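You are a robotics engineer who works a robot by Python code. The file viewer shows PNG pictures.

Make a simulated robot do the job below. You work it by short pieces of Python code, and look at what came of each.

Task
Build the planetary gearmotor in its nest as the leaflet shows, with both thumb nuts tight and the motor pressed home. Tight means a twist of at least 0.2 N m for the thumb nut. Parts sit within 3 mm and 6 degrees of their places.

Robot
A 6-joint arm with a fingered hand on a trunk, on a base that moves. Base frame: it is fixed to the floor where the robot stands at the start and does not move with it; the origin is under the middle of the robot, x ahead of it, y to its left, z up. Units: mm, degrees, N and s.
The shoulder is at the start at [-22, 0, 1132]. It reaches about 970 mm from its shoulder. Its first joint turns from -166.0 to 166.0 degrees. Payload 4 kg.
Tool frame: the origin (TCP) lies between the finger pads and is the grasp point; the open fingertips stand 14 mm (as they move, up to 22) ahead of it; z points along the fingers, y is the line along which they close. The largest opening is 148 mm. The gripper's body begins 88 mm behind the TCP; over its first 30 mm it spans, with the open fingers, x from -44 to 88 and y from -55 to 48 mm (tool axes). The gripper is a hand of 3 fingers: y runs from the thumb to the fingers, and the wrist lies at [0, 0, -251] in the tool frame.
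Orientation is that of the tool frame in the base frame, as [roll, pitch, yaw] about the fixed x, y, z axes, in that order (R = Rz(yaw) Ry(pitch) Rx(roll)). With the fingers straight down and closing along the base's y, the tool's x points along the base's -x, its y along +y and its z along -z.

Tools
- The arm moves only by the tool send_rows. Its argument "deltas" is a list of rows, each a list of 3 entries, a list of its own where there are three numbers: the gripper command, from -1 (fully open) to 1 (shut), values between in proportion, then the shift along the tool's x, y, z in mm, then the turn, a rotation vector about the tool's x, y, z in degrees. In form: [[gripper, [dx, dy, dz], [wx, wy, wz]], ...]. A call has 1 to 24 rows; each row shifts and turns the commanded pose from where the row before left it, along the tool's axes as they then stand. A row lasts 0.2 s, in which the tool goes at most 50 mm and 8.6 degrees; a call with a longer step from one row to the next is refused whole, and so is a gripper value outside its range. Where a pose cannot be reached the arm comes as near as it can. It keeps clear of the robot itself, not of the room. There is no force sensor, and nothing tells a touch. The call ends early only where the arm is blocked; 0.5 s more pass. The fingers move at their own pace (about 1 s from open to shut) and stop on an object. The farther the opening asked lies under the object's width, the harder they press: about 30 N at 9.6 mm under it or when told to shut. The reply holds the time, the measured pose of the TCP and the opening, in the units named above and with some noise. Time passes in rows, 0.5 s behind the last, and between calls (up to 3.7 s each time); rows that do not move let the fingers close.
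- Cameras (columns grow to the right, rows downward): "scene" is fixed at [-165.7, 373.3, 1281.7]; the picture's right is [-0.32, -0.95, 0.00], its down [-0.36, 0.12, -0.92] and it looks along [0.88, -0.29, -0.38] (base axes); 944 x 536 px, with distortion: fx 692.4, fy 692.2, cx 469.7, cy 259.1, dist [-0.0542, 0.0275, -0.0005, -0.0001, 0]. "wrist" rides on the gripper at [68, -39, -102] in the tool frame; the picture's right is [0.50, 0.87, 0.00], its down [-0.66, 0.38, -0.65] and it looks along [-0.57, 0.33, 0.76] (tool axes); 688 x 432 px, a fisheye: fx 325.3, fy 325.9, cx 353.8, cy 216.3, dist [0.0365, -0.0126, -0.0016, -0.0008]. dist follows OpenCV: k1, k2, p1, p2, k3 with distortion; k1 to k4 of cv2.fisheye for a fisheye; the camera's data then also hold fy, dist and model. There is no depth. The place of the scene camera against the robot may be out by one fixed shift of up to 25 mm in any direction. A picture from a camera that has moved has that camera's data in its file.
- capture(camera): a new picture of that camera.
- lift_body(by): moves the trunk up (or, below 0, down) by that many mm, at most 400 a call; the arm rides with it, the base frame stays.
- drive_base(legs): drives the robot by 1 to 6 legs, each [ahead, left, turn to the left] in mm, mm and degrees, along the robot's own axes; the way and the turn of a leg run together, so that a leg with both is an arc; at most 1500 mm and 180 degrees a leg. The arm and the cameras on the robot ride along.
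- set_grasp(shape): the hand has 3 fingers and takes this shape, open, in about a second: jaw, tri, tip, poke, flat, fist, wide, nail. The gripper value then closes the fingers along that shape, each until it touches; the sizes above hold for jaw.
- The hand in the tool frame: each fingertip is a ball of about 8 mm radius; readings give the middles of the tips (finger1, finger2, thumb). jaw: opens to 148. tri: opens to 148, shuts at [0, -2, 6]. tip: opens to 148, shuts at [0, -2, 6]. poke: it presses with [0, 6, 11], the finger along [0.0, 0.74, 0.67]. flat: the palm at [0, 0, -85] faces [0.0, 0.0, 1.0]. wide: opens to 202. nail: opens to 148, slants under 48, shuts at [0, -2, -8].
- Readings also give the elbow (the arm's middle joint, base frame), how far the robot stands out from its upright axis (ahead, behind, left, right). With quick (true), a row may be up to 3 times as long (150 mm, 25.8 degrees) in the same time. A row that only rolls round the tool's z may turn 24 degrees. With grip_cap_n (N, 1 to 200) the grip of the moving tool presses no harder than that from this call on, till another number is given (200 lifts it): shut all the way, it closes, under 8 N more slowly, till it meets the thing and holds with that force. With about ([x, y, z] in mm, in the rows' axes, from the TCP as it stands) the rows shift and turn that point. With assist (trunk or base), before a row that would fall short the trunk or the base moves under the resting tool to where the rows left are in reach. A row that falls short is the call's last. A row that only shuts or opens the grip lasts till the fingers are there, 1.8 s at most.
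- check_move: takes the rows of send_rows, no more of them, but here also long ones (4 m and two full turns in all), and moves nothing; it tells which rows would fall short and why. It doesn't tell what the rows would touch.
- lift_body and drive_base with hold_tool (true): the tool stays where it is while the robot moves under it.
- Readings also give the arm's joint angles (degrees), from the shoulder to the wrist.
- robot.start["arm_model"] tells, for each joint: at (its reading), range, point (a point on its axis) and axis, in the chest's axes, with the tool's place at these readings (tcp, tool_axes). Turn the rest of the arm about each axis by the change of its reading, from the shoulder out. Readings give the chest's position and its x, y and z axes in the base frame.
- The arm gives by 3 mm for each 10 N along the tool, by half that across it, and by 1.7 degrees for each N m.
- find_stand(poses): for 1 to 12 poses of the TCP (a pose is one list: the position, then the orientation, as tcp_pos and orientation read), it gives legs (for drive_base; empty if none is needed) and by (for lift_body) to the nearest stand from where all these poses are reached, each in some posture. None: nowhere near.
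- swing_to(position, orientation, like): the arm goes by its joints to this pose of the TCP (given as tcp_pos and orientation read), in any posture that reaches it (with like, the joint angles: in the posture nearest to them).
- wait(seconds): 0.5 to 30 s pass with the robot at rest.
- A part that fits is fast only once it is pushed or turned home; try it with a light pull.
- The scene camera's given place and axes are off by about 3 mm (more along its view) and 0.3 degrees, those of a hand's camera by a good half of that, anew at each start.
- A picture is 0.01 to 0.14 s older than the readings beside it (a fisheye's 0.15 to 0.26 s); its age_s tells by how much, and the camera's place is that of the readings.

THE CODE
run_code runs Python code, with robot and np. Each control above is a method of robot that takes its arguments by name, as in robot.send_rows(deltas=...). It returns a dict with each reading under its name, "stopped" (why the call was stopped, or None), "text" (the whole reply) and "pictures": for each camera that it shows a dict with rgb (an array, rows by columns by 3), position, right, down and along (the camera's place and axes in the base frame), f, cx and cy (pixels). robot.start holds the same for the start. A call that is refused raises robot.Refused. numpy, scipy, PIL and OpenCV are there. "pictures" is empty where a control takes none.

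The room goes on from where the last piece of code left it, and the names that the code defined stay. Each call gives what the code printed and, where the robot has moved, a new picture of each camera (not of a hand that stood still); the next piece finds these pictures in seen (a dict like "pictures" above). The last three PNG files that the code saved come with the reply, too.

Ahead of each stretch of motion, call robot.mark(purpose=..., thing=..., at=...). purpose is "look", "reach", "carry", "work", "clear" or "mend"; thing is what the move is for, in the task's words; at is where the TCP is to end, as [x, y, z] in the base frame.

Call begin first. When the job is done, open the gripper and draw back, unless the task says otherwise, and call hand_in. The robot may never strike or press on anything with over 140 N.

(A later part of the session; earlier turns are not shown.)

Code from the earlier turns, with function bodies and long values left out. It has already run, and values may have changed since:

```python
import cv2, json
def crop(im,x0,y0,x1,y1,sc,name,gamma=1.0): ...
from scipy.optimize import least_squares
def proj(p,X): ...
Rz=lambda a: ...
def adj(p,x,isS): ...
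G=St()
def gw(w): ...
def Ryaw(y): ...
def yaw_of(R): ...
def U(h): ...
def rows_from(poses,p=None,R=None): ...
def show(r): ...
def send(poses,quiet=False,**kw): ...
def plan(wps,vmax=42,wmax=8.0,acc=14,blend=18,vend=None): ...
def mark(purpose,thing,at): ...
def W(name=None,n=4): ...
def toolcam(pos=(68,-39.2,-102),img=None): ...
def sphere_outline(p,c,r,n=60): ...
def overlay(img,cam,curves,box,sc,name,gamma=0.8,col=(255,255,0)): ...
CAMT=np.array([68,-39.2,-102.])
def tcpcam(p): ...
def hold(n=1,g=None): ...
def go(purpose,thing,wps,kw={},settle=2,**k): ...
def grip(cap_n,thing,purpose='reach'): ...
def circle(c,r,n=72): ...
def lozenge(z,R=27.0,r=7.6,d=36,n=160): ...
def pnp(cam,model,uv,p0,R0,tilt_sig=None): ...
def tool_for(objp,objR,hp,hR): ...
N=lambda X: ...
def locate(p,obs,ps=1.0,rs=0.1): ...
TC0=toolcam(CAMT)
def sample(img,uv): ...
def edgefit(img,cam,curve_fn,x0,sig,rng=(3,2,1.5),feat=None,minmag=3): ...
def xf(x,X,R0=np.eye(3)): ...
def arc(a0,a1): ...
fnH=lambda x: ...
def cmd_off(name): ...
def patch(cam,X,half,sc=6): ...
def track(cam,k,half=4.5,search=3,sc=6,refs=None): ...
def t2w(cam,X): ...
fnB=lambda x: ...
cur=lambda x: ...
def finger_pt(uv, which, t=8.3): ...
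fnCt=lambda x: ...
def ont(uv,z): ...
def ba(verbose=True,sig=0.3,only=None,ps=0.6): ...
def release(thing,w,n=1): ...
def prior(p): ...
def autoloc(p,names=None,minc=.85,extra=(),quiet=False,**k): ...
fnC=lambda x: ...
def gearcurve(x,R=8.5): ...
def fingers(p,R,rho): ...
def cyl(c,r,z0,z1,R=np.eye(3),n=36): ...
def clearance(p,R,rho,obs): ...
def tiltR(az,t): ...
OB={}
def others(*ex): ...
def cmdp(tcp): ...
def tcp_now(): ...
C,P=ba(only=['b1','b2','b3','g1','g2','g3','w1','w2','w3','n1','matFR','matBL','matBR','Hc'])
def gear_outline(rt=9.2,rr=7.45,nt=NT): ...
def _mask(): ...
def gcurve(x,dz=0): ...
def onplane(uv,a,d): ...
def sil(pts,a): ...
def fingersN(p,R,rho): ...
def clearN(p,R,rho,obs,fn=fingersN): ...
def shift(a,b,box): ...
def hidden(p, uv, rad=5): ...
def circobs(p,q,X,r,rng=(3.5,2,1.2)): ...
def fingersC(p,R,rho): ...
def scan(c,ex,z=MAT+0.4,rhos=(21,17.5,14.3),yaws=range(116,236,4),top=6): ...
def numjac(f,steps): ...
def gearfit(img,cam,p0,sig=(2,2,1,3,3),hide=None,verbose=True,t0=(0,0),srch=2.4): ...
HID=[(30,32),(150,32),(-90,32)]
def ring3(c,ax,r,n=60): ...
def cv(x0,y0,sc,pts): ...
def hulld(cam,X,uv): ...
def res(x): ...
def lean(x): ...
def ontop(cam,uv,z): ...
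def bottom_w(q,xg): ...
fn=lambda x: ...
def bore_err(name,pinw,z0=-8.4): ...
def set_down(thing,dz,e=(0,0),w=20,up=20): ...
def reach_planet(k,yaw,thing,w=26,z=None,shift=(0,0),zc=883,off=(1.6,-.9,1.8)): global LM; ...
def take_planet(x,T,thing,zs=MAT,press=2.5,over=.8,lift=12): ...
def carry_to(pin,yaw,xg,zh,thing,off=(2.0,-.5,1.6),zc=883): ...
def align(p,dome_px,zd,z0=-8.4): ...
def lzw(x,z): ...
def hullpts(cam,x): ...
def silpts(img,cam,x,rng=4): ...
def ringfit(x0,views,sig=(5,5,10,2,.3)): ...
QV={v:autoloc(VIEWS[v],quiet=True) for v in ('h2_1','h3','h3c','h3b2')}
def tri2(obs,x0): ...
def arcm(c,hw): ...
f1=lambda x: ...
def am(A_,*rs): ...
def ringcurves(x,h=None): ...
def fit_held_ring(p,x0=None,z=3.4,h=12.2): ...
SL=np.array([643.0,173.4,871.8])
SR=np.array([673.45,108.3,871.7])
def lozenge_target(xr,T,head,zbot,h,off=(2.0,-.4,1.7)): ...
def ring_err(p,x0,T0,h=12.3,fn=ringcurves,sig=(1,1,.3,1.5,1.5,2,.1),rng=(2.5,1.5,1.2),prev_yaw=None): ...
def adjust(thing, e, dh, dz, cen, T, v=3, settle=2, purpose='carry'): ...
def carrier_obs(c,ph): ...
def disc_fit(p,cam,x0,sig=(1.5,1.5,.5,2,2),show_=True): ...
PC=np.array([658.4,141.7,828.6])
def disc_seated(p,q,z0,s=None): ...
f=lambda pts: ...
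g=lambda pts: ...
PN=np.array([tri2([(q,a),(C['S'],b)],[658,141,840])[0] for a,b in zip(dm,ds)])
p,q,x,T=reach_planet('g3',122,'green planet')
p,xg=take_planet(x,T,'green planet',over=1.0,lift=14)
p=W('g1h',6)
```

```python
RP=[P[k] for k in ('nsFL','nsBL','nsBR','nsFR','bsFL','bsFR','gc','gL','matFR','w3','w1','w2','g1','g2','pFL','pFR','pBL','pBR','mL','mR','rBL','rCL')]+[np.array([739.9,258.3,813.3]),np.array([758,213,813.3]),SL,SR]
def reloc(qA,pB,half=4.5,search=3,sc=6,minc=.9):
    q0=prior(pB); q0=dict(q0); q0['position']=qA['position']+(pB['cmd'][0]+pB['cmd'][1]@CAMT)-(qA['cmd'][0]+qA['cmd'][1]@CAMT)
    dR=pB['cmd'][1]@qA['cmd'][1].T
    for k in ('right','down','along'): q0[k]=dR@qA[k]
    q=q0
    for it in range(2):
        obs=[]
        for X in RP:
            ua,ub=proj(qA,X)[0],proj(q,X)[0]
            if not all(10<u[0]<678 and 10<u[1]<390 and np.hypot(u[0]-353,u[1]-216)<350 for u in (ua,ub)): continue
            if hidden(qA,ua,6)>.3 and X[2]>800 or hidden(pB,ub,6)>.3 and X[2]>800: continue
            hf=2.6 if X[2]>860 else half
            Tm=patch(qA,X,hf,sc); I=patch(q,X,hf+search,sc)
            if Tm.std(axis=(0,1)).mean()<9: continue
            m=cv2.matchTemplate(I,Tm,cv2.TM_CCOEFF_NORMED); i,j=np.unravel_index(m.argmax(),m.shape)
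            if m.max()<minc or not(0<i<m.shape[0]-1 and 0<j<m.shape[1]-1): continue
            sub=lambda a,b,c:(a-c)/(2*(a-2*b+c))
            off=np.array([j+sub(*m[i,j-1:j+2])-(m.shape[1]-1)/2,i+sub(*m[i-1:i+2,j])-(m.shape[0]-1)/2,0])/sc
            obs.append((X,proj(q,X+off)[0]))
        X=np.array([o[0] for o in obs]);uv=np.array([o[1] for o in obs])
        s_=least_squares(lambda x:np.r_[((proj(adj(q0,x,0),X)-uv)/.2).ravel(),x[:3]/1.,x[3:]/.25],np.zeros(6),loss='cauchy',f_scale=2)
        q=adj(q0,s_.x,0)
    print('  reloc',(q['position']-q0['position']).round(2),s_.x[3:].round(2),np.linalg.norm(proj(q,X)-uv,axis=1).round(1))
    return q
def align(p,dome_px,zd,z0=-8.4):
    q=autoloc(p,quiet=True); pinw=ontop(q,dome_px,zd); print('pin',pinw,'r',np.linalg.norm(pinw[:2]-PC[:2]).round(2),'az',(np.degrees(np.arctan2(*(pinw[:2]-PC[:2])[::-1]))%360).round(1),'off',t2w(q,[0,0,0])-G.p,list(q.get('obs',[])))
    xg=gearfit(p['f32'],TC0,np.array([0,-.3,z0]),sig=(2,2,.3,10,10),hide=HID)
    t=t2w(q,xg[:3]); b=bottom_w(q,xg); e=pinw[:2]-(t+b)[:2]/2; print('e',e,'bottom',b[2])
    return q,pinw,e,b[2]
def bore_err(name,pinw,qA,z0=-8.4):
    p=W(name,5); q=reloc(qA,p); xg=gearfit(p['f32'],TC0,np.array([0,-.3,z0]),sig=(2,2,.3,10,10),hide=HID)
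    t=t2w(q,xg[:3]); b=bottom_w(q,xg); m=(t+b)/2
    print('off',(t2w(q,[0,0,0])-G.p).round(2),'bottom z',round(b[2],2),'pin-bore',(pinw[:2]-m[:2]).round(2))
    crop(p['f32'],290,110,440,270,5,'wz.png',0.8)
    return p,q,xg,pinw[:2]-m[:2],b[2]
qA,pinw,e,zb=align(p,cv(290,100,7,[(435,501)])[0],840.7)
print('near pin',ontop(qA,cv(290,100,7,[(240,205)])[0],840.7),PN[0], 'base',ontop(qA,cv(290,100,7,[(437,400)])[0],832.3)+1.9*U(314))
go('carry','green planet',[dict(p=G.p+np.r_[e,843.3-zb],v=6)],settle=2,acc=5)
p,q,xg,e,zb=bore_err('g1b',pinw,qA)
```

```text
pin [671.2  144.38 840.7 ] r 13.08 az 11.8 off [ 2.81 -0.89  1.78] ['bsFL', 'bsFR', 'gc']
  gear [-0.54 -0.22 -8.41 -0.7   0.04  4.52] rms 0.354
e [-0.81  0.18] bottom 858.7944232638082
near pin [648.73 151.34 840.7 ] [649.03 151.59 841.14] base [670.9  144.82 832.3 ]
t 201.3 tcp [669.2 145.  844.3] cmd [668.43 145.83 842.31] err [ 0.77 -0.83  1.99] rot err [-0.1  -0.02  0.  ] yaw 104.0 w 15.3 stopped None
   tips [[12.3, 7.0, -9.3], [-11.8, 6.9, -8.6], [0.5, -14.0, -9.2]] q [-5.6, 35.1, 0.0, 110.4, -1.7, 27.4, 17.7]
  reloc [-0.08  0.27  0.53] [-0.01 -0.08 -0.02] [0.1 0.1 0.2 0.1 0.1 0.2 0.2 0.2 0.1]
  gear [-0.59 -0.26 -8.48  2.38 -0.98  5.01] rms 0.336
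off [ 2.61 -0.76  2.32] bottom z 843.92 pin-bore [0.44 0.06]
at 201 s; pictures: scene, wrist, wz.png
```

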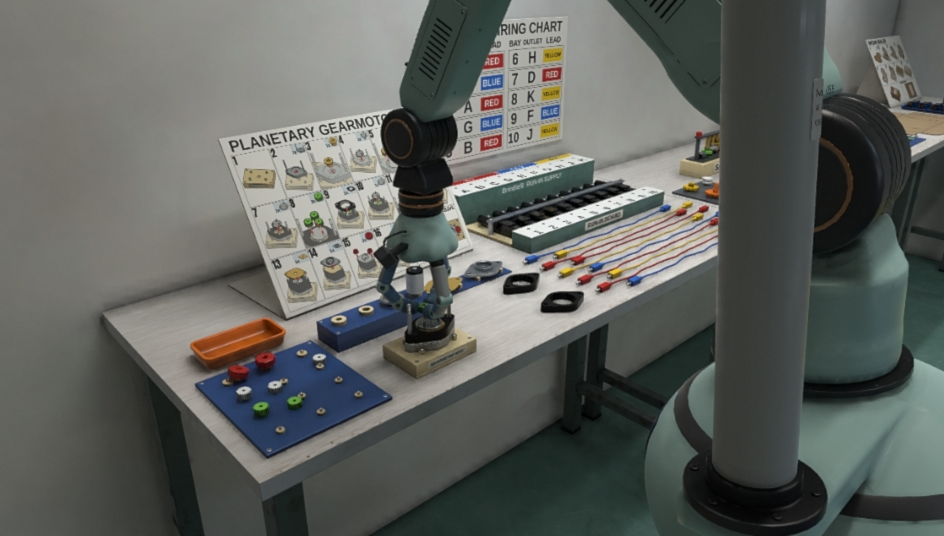

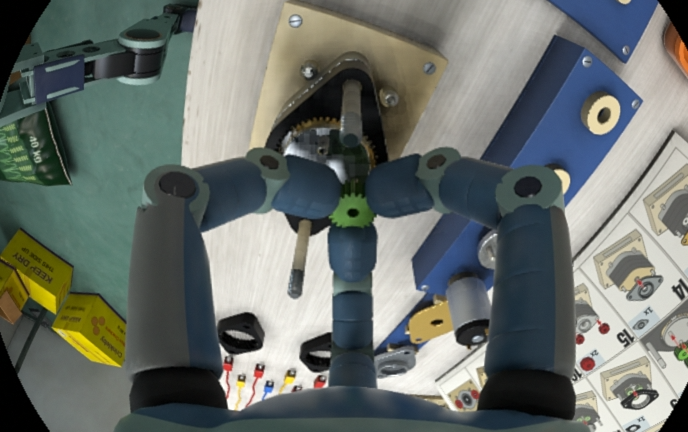

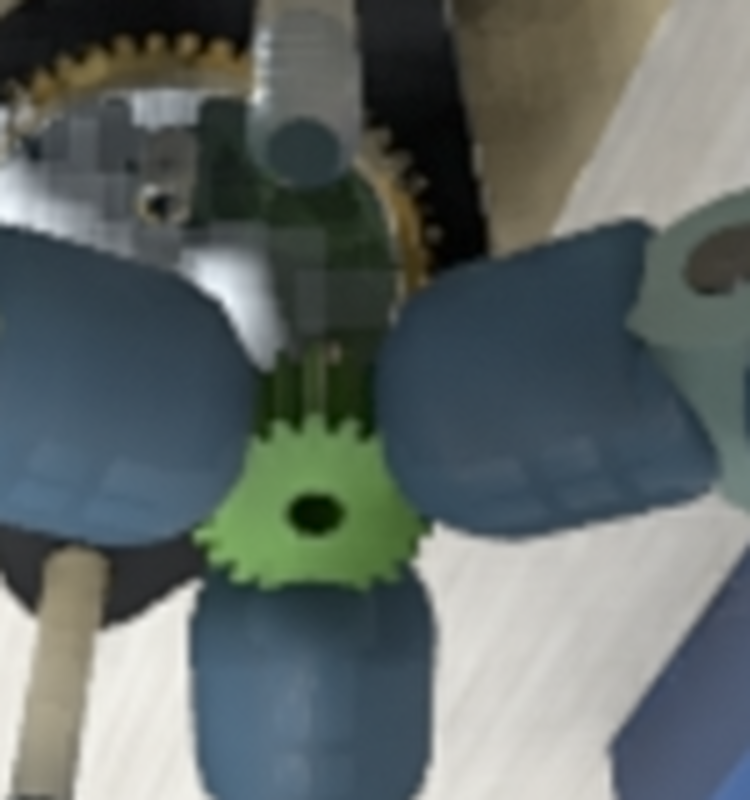

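```python
off=t2w(q,[0,0,0])-G.p
p0=G.p+np.r_[e*.6,0]; R0=G.R.copy(); ps=[(p0-[0,0,z],R0,1.0) for z in (1,3,5.5,8,9)]
piv=np.r_[PC[:2]-off[:2],0]; p1=p0-[0,0,9]
ps+=[(piv+Rz(a)@(p1-piv),Rz(a*.85)@R0,1.0) for a in (2,6,11,15,15)]
mark('carry','green planet',ps[-1][0]); send(ps)
pa=W('pre',3); crop(pa['f32'],290,130,440,270,4,'a.png',0.8)
pp=G.p.copy(); mark('clear','green planet',pp+[0,0,26])
send([(pp,G.R,gw(20)),(pp+[0,0,.3],G.R,gw(20))]+[(pp+[0,0,26*f],G.R,gw(20+4*(f>.3))) for f in (.12,.45,.8,1,1,1)],grip_cap_n=200)
p=W('g1c',6); q=autoloc(p); QV['g1c']=q; crop(p['f32'],270,90,440,250,6,'wz.png',0.8)
```

```text
t 203.6 tcp [667.5 147.6 833.7] cmd [667.37 149.09 833.31] err [ 0.13 -1.49  0.39] rot err [ 0.09 -0.18  0.25] yaw 116.8 w 15.1 stopped None
   tips [[12.3, 7.0, -9.3], [-11.8, 6.9, -8.6], [0.5, -14.0, -9.2]] q [-6.0, 36.3, 0.0, 110.2, -1.8, 26.3, 5.5]
t 205.7 tcp [667.2 148.4 861.2] cmd [667.37 149.09 859.31] err [-0.17 -0.69  1.89] rot err [-0.18 -0.09  0.15] yaw 116.8 w 23.8 stopped None
   tips [[16.7, 9.8, -8.3], [-16.7, 9.3, -8.1], [0.4, -20.2, -8.7]] q [-6.0, 33.0, 0.0, 110.6, -1.7, 29.2, 5.4]
  loc shift [-0.1  -0.53 -0.4 ] [ 0.06 -0.02 -0.09] {'bsFL': 0.22, 'bsFR': 0.46, 'gc': 0.54, 'w3': 0.16}
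at 206 s; pictures: scene, wrist, a.png, wz.png
```

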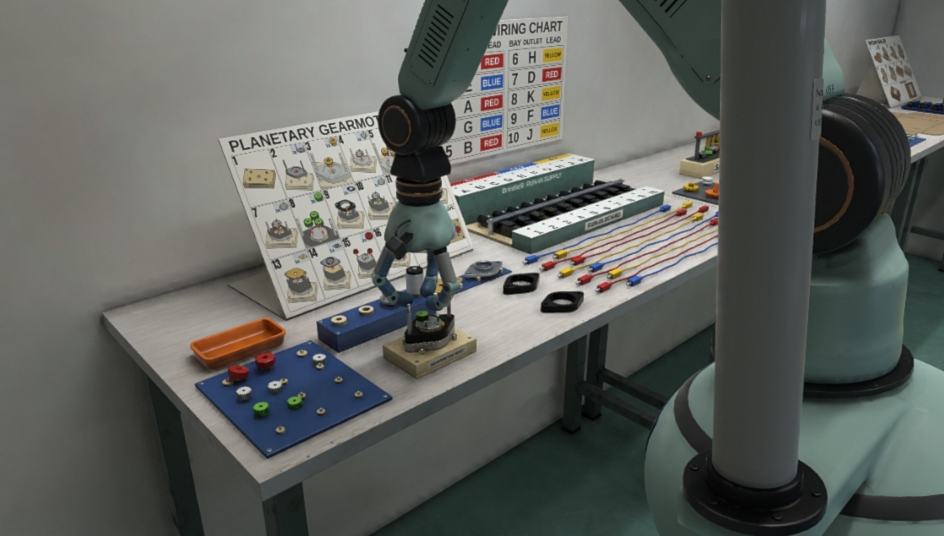

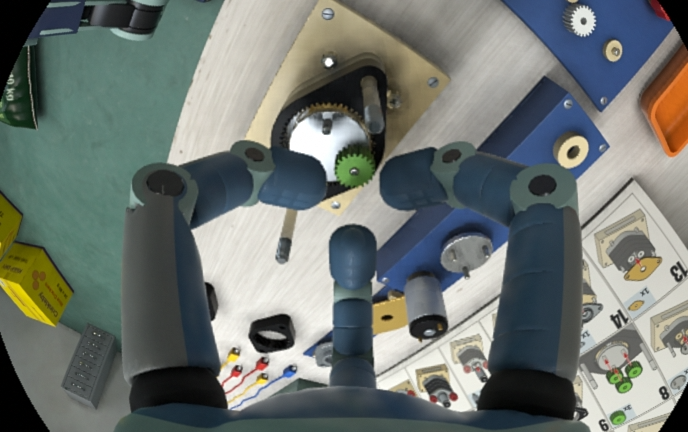

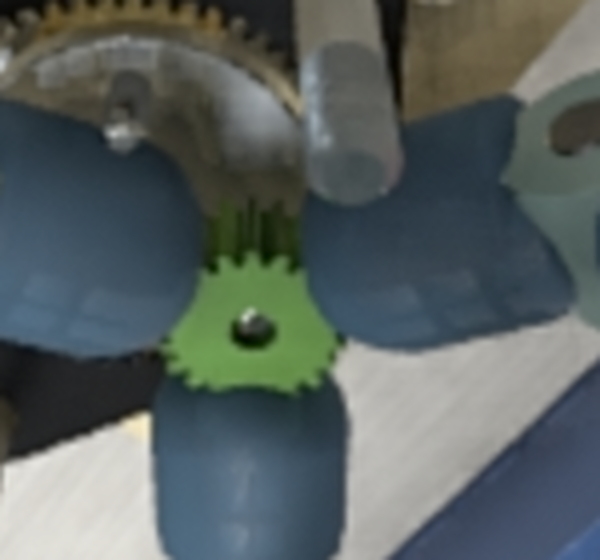

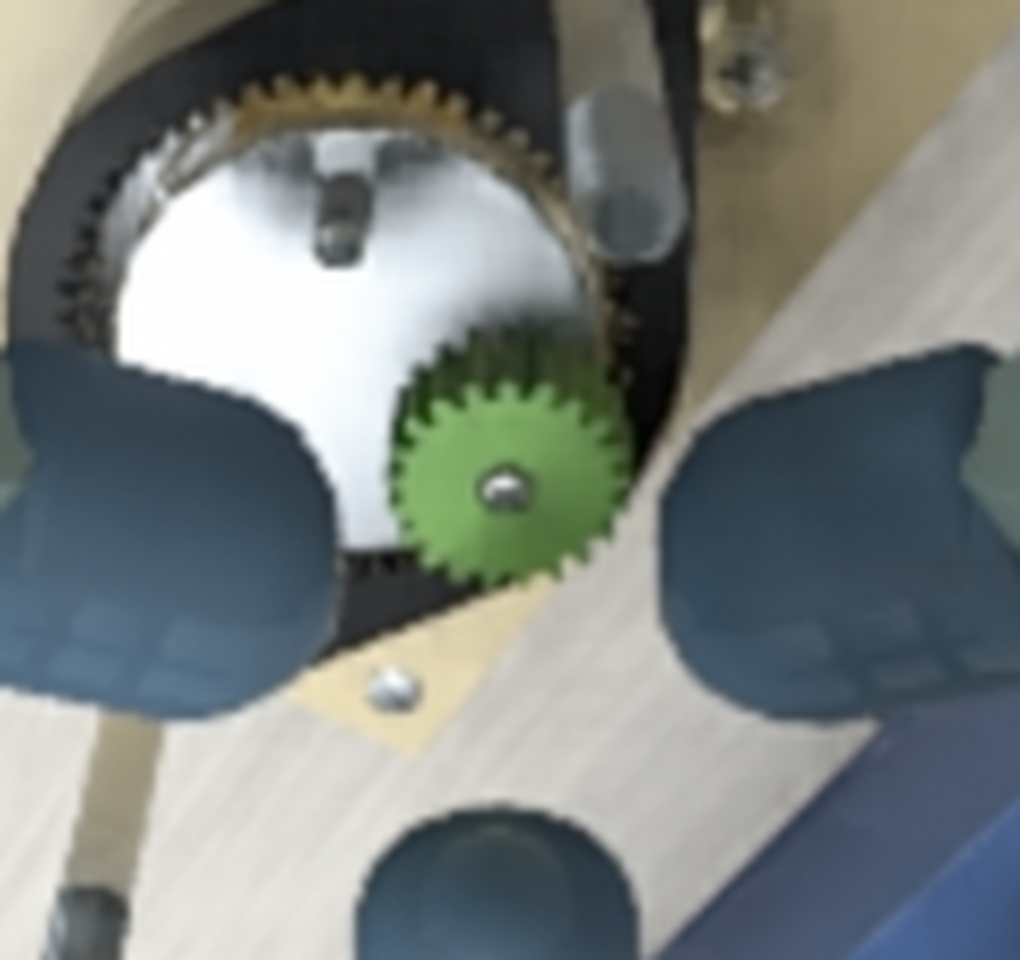

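```python
a=ontop(q,cv(270,90,6,[(506,491)])[0],840.8); b=ontop(q,cv(270,90,6,[(338,243)])[0],840.7)
d=b-a; print(a,b,'len',np.linalg.norm(d),'phase',np.degrees(np.arctan2(d[1],d[0]))%360-150)
cen=(a+b)/2+Rz(90)@d/np.linalg.norm(d)*6.6; print(cen); pinL=b; pinR=cen+Rz(120)@(b-cen); print(pinR)
p,q,x,T=reach_planet('g2',197,'green planet',w=25)
```

```text
[670.17 147.97 840.8 ] [646.78 149.4  840.7 ] len 23.434213802943752 phase 26.481646814398346
[658.07 142.1  840.72]
[657.39 128.67 840.7 ]
t 209.8 tcp [576.4 337.  786.7] cmd [577.46 337.99 786.85] err [-1.06 -0.99 -0.15] rot err [ 0.32 -0.01  0.1 ] yaw 197.0 w 23.8 stopped None
   tips [[16.7, 9.8, -8.3], [-16.7, 9.3, -8.1], [0.4, -20.2, -8.7]] q [-28.5, 48.3, 0.0, 95.3, -6.7, 30.1, -48.3]
  loc shift [ 0.17  0.51 -0.93] [ 0.05  0.03 -0.01] {'matFL': 0.09, 'w2': 0.21, 'g1': 0.31}
off [1.93 0.82 1.14]
  gear [579.22 337.51 794.48  -0.86   0.22   0.27] rms 0.249
in tool [ 0.54 -1.2  -6.49]
at 210 s; pictures: scene, wrist, wz.png
```

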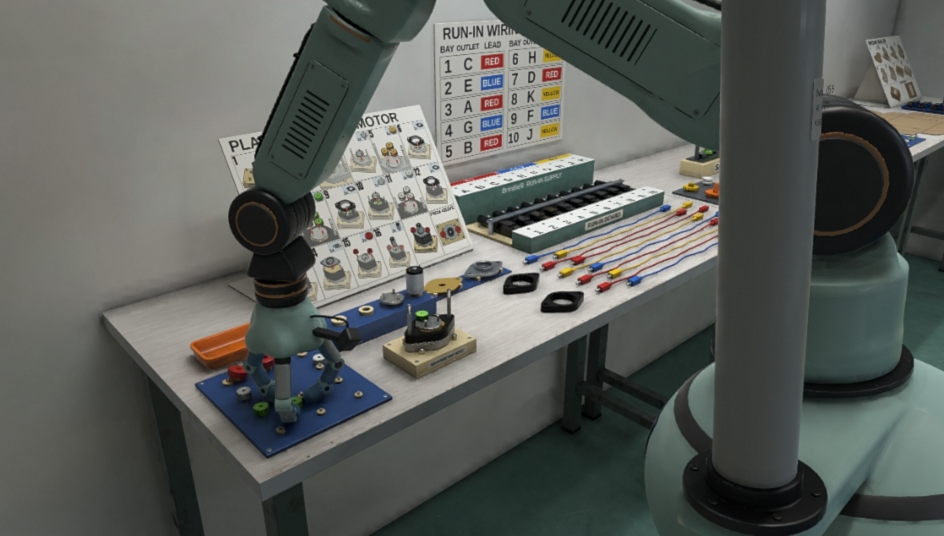

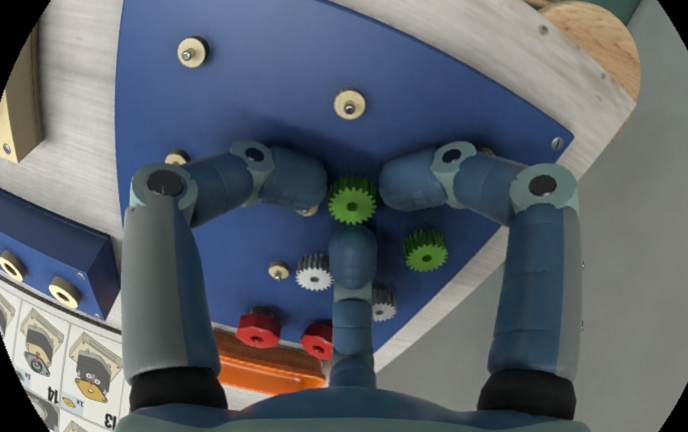

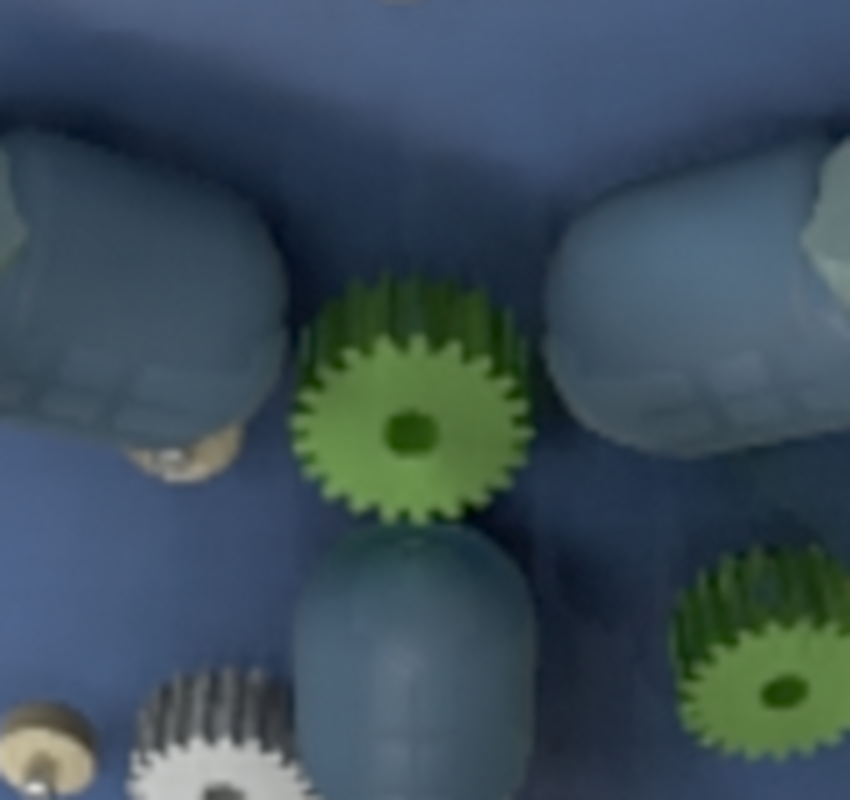

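```python
p,xg=take_planet(x,T,'green planet',over=1.3,lift=14)
```

```text
t 210.7 tcp [577.5 336.2 785.9] cmd [577.12 337.26 783.61] err [ 0.38 -1.06  2.29] rot err [ 0.22 -0.04  0.2 ] yaw 197.0 w 24.4 stopped None
   tips [[16.7, 9.8, -8.3], [-16.7, 9.3, -8.1], [0.4, -20.2, -8.7]] q [-28.4, 48.4, 0.0, 95.4, -6.8, 29.8, -48.3]
t 211.4 tcp [577.3 336.1 785.6] cmd [577.12 337.26 783.61] err [ 0.18 -1.16  1.99] rot err [ 0.35 -0.1   0.1 ] yaw 197.0 w 12.6 stopped None
   tips [[12.8, 8.1, -7.8], [-13.1, 6.8, -7.6], [-0.2, -13.5, -8.0]] q [-28.4, 48.3, 0.0, 95.5, -6.8, 29.8, -48.3]
t 212.1 tcp [578.6 336.1 783.9] cmd [577.12 337.26 781.11] err [ 1.48 -1.16  2.79] rot err [ 0.32 -0.01  0.1 ] yaw 197.0 w 15.2 stopped None
   tips [[12.5, 6.9, -9.2], [-11.5, 6.6, -8.7], [-0.2, -14.5, -8.4]] q [-28.4, 48.6, 0.0, 95.4, -6.8, 29.6, -48.3]
t 212.9 tcp [577.7 335.1 797. ] cmd [577.12 337.26 795.11] err [ 0.58 -2.16  1.89] rot err [ 0.32 -0.01  0.1 ] yaw 197.0 w 14.2 stopped None
   tips [[12.5, 6.9, -9.2], [-11.5, 6.6, -8.7], [-0.2, -14.5, -8.4]] q [-28.5, 47.0, 0.0, 96.0, -6.6, 30.6, -48.4]
  gear [-0.21 -0.61 -8.2  -2.53  5.12  9.04] rms 0.253
at 213 s; pictures: scene, wrist, wz.png
```

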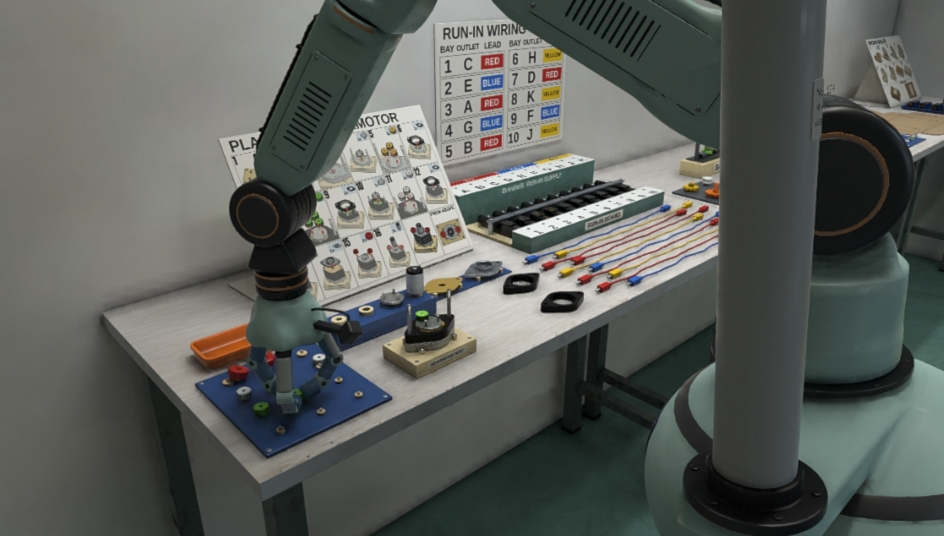

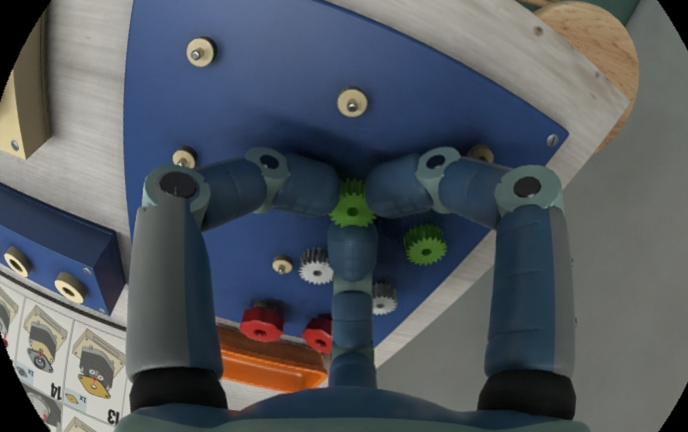

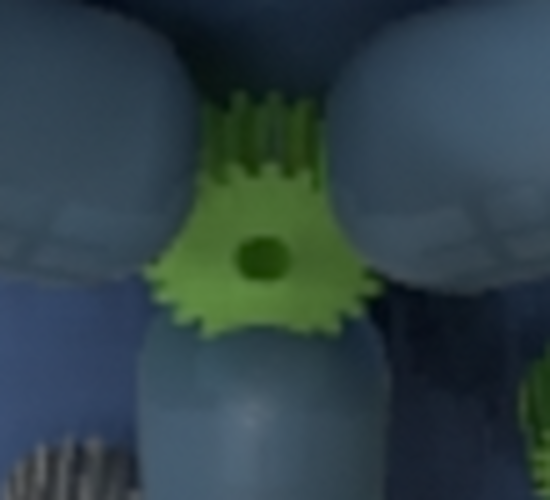

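```python
OB.pop('g2')
r=carry_to(pinL,176,xg,859.5,'green planet')
p=W('g2h',5); print(G.last['width'],G.p)
crop(p['f32'],290,100,440,260,7,'wz.png',0.8)
```

```text
t 217.0 tcp [644.7 149.8 858.7] cmd [644.62 150.53 857.9 ] err [ 0.08 -0.73  0.8 ] rot err [-0.01 -0.1   0.6 ] yaw 176.0 w 14.1 stopped None
   tips [[12.5, 6.9, -9.2], [-11.5, 6.6, -8.7], [-0.2, -14.5, -8.4]] q [-7.6, 31.5, 0.0, 114.5, -2.2, 26.9, -52.3]
14.1 [644.62 150.53 857.9 ]
at 217 s; pictures: scene, wrist, wz.png
```

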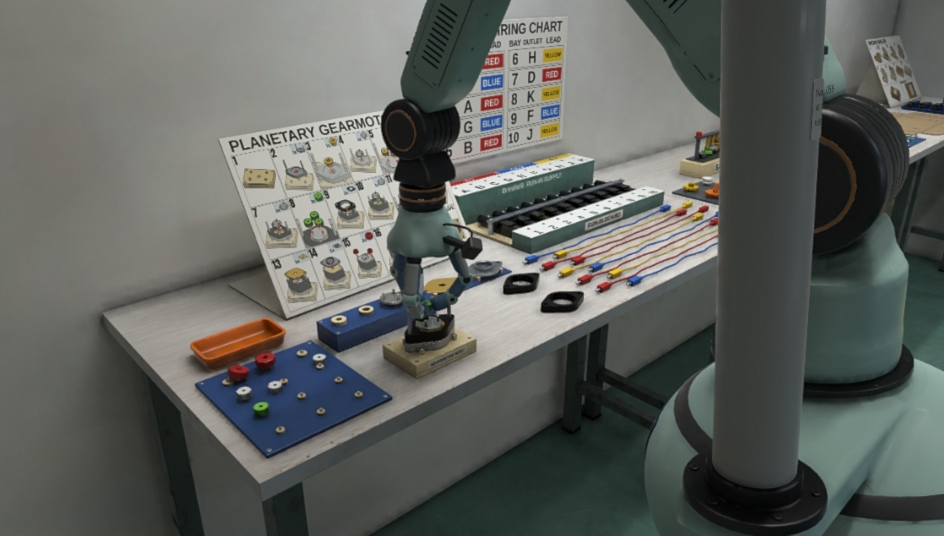

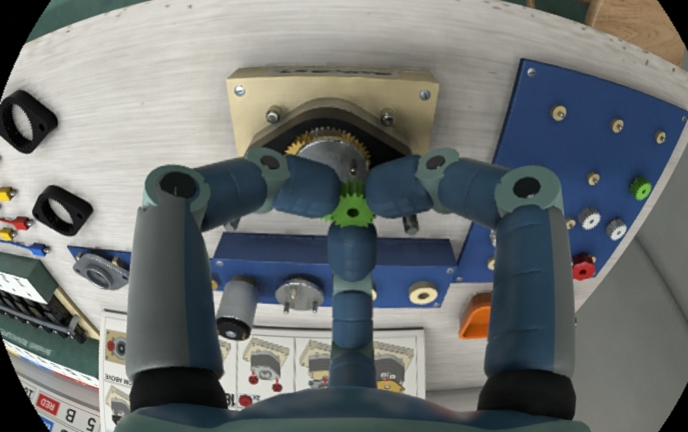

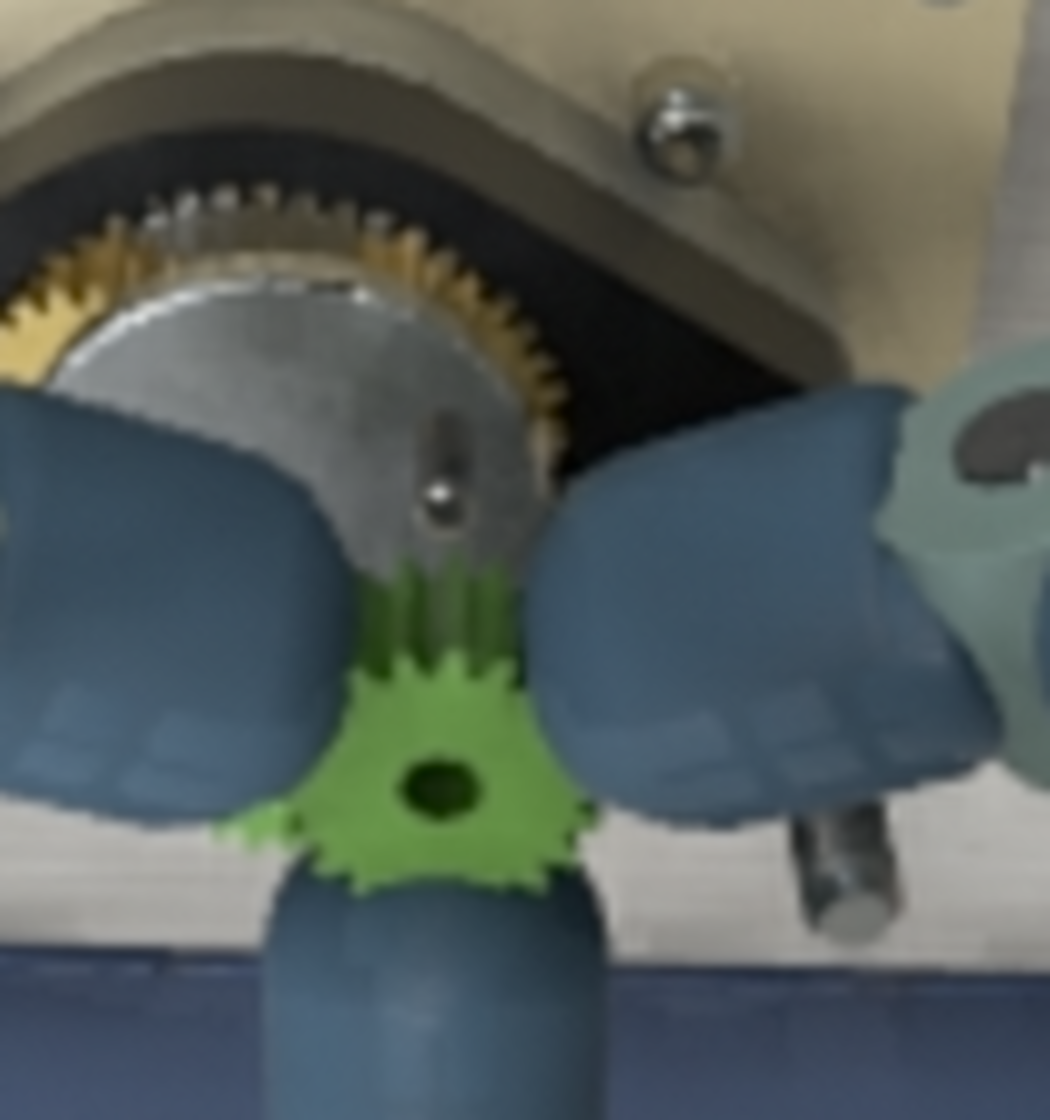

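```python
px=cv(290,100,7,[(441,502)])[0]
qA,pinw,e,zb=align(p,px,840.7)
```

```text
pin [646.76 149.78 840.7 ] r 14.17 az 145.2 off [ 2.01 -0.25  1.91] ['nsFR', 'nsFL', 'bsFL', 'bsFR', 'matFR', 'w2', 'g1', 'w1']
  gear [-0.55 -0.29 -8.36  0.84 -0.18  9.18] rms 0.192
e [-0.4 -0.1] bottom 858.9662544797051
at 217 s; pictures: none, as the robot has not moved
```

```python
go('carry','green planet',[dict(p=G.p+np.r_[e,843.3-zb],v=6)],settle=2,acc=5)
p,q,xg,e,zb=bore_err('g2l',pinw,qA)
```

```text
t 218.3 tcp [645.2 149.6 843.3] cmd [644.22 150.43 842.23] err [ 0.98 -0.83  1.07] rot err [-0.01 -0.1   0.6 ] yaw 176.0 w 13.9 stopped None
   tips [[13.0, 5.8, -8.6], [-12.5, 5.3, -9.0], [-0.2, -15.0, -9.0]] q [-7.6, 33.5, 0.0, 114.3, -2.3, 25.0, -52.1]
  reloc [0.21 0.15 0.02] [ 0.03 -0.   -0.  ] [0.1 0.  0.2 0.1 0.1 0.2 0.1 0.1 0.3 0.1 0.1 0.  0.1]
  gear [-0.06 -0.87 -8.39 -0.82  0.28  8.02] rms 0.194
off [ 2.17 -0.13  1.88] bottom z 843.31 pin-bore [0.39 0.3 ]
at 218 s; pictures: scene, wrist, wz.png
```

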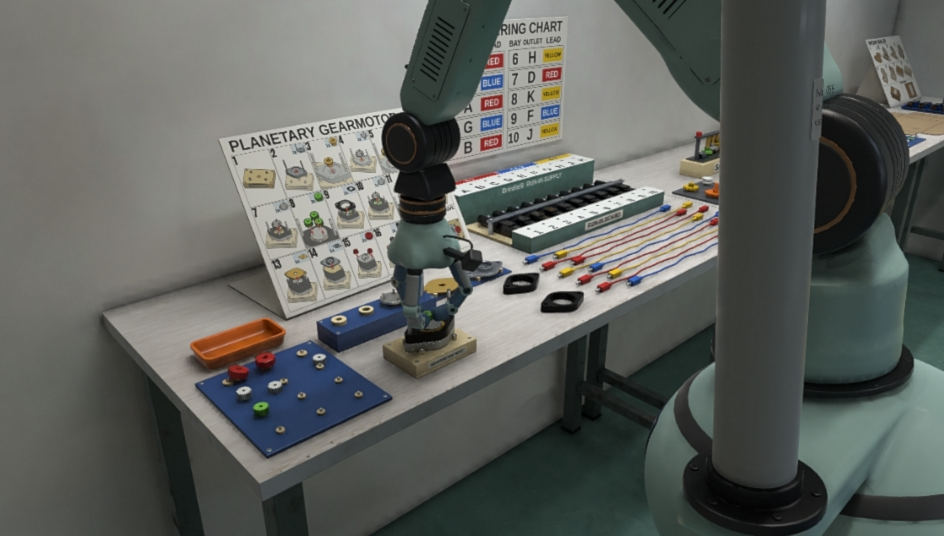

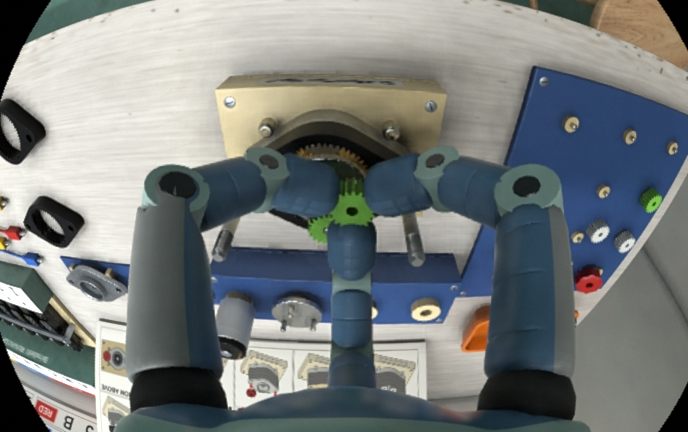

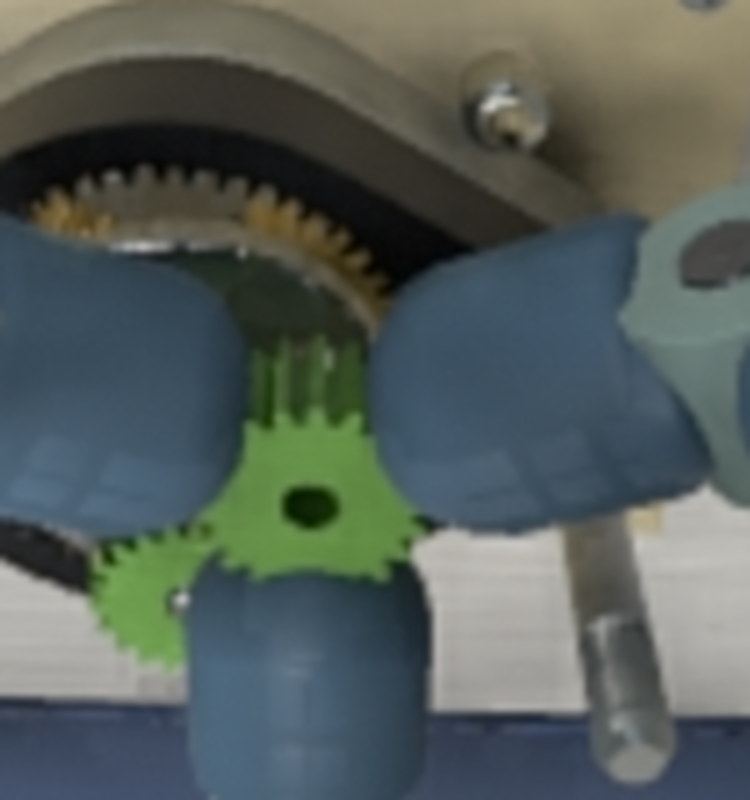

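```python
pa=set_down('green planet',4.6,e=e*.8,up=26)
p=W('g2d',4); crop(p['f32'],280,110,430,250,6,'wz.png',0.8)
```

```text
w 14.2
t 221.4 tcp [643.7 148.6 864.9] cmd [644.53 150.67 863.63] err [-0.83 -2.07  1.27] rot err [-0.   0.   0.6] yaw 176.0 w 23.7 stopped None
   tips [[18.0, 8.4, -9.6], [-17.1, 10.2, -8.7], [0.5, -19.9, -9.3]] q [-7.6, 30.8, 0.0, 114.5, -2.1, 27.5, -52.3]
at 221 s; pictures: scene, wrist, wz.png
```

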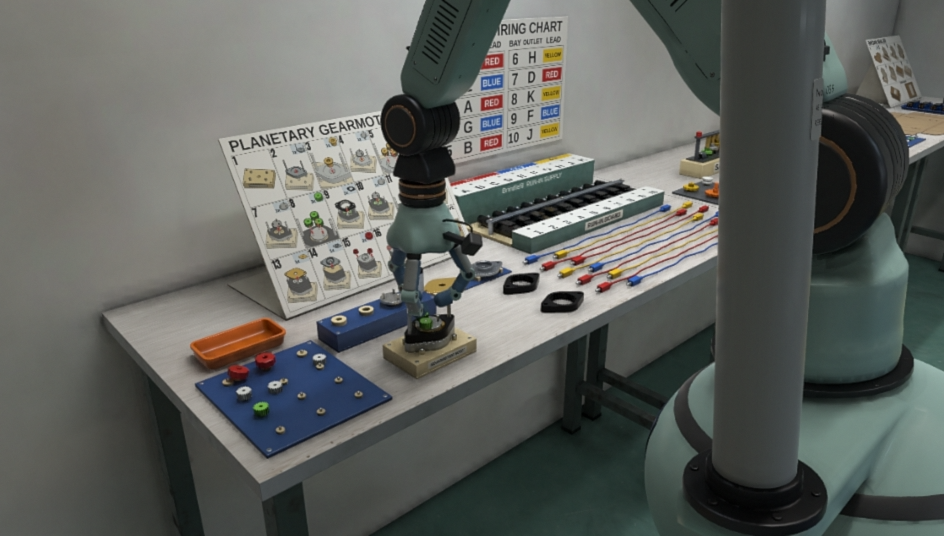

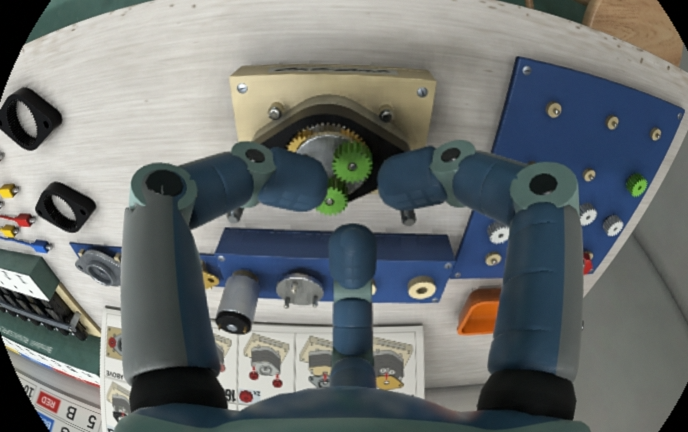

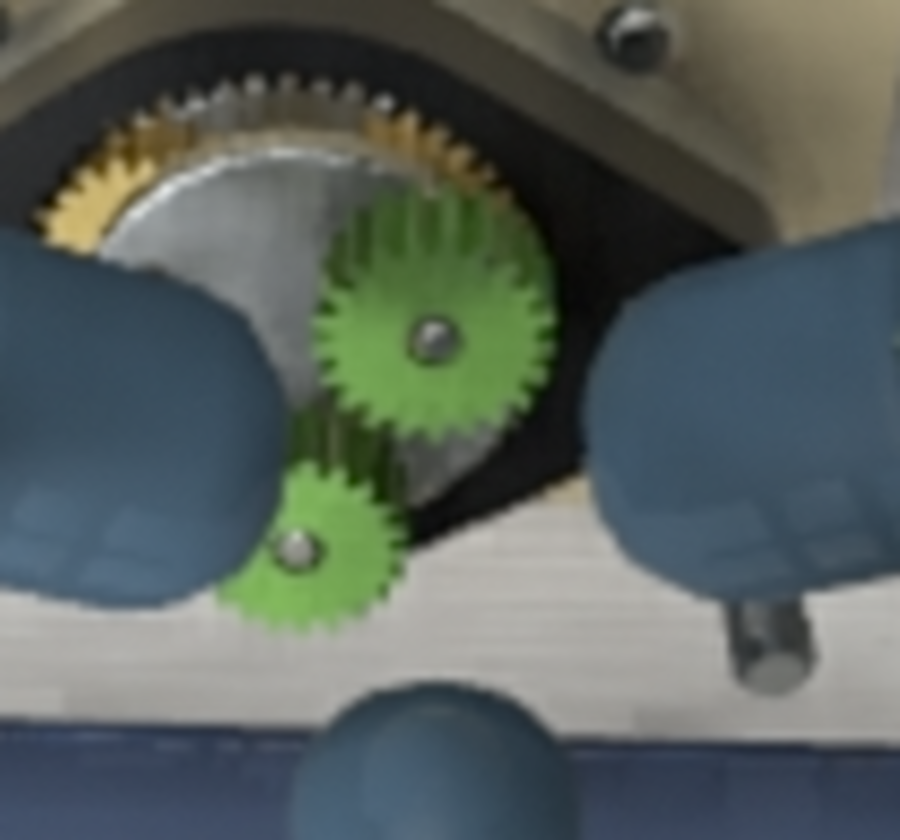

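```python
print(scan(P['g1'],('g1',),z=789.3))
p,q,x,T=reach_planet('g1',200,'green planet',w=26,z=791.5)
```

```text
[((7.0, 'pb1'), 216), ((6.8, 'pg2'), 212), ((5.9, 'pg2'), 208), ((5.5, 'pg2'), 204), ((4.6, 'pb1'), 220), ((2.8, 'w1'), 200)]
t 224.9 tcp [571.4 378.7 789.3] cmd [571.18 378.32 789.7 ] err [ 0.22  0.38 -0.4 ] rot err [ 0.09  0.03 -0.1 ] yaw 200.0 w 25.3 stopped None
   tips [[16.9, 10.2, -8.8], [-18.9, 10.6, -7.7], [0.2, -20.9, -9.1]] q [-31.5, 51.0, 0.0, 88.1, -6.5, 34.9, -48.5]
  loc shift [-0.73  0.19 -0.92] [ 0.01 -0.07  0.09] {'matFL': 0.15, 'w2': 0.48, 'w3': 0.33, 'w1': 0.24}
off [1.3  0.09 1.07]
  gear [573.1  377.5  798.63  -0.75   0.68   2.69] rms 0.197
in tool [-0.26 -1.07 -7.86]
at 225 s; pictures: scene, wrist, wz.png
```

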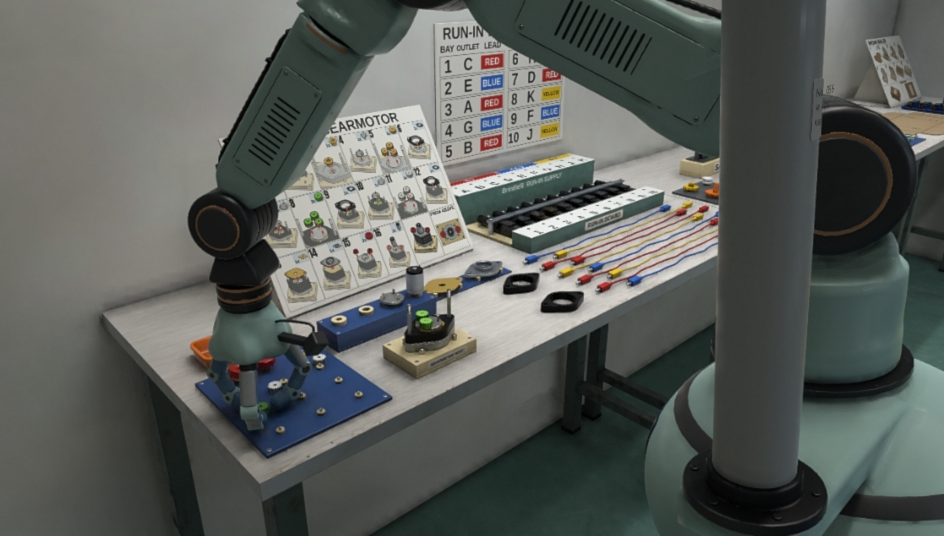

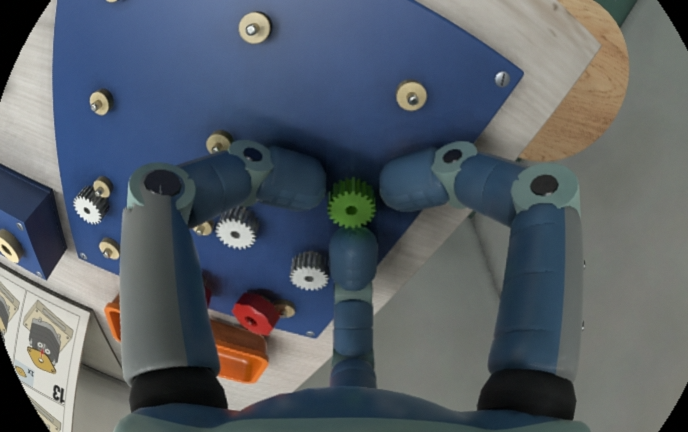

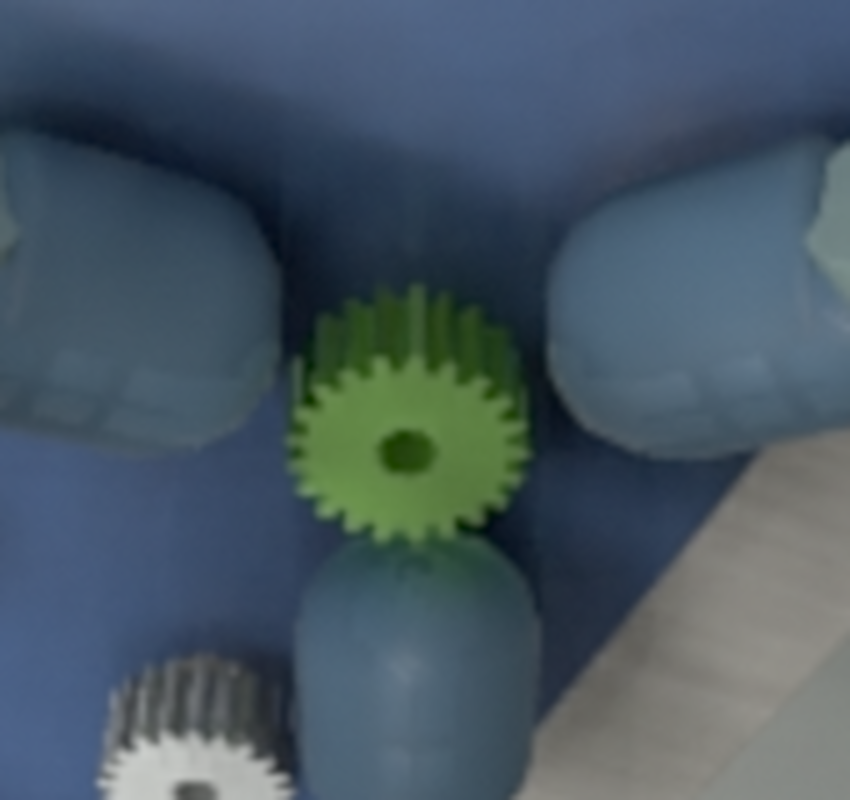

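```python
p,xg=take_planet(x,T,'green planet',zs=789.6,press=0,over=.8,lift=14)
xg=gearfit(p['f32'],TC0,np.array([0,-.3,-9.4]),sig=(2,2,1.0,10,10),hide=HID)
```

```text
t 225.6 tcp [570.7 377.5 789.6] cmd [571.59 377.97 788.13] err [-0.89 -0.47  1.47] rot err [ 0.09  0.03 -0.1 ] yaw 200.0 w 25.3 stopped None
   tips [[16.9, 10.2, -8.8], [-18.9, 10.6, -7.7], [0.2, -20.9, -9.1]] q [-31.4, 51.2, 0.0, 88.0, -6.5, 34.8, -48.6]
t 226.7 tcp [570.7 377.4 789.5] cmd [571.59 377.97 788.13] err [-0.89 -0.57  1.37] rot err [ 0.09  0.03 -0.1 ] yaw 200.0 w 14.9 stopped None
   tips [[12.4, 6.8, -9.3], [-11.6, 7.5, -8.9], [-0.1, -13.1, -9.0]] q [-31.4, 51.2, 0.0, 88.0, -6.5, 34.8, -48.6]
t 227.6 tcp [571.4 376.6 802.5] cmd [571.59 377.97 802.13] err [-0.19 -1.37  0.37] rot err [ 0.09  0.03 -0.1 ] yaw 200.0 w 14.7 stopped None
   tips [[12.4, 6.8, -9.3], [-11.6, 7.5, -8.9], [0.1, -15.0, -8.9]] q [-31.5, 49.5, 0.0, 88.6, -6.4, 35.8, -48.7]
  gear [-1.32 -0.16 -8.46 -1.75 -1.99  8.25] rms 0.215
  gear [-0.1  -0.99 -9.93 -2.39  2.49  9.3 ] rms 0.214
at 228 s; pictures: scene, wrist, wz.png
```

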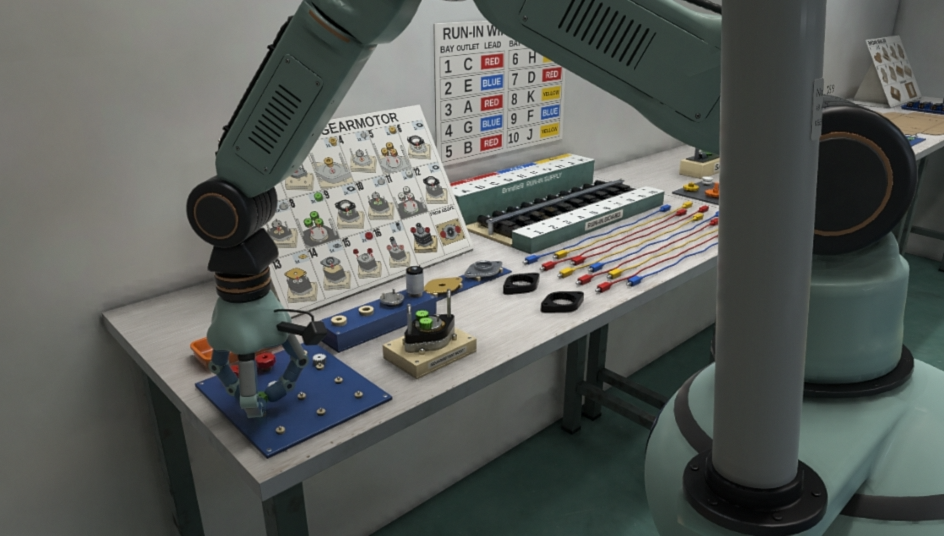

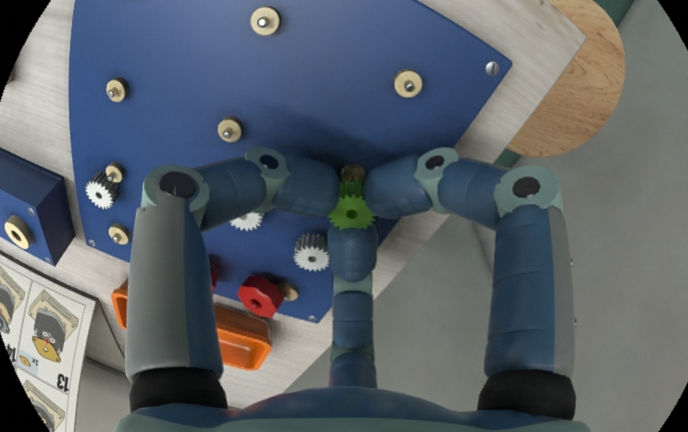

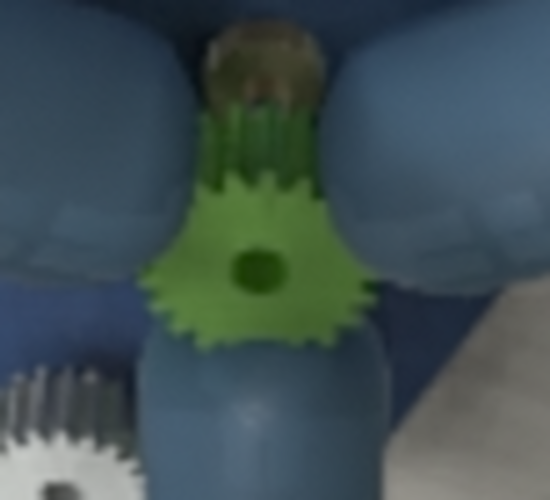

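```python
OB['pg1']=OB['pb1']+np.r_[P['g1'][:2]-OB['pb1'].mean(0)[:2],0]; OB.pop('g1')
r=carry_to(pinR,176,np.array([-.2,-.6,-9.5]),858.5,'green planet')
p=W('g1h',5); print(G.last['width'],G.p)
crop(p['f32'],290,100,440,260,7,'wz.png',0.8)
```

```text
t 232.1 tcp [655.  128.7 856.6] cmd [655.23 129.78 856.9 ] err [-0.23 -1.08 -0.3 ] rot err [-0.09  0.21  0.2 ] yaw 176.0 w 14.3 stopped None
   tips [[12.4, 6.8, -9.3], [-11.6, 7.5, -8.9], [0.1, -13.7, -8.1]] q [-4.6, 31.7, 0.0, 114.4, -1.5, 27.0, -55.5]
14.3 [655.23 129.78 856.9 ]
at 232 s; pictures: scene, wrist, wz.png
```

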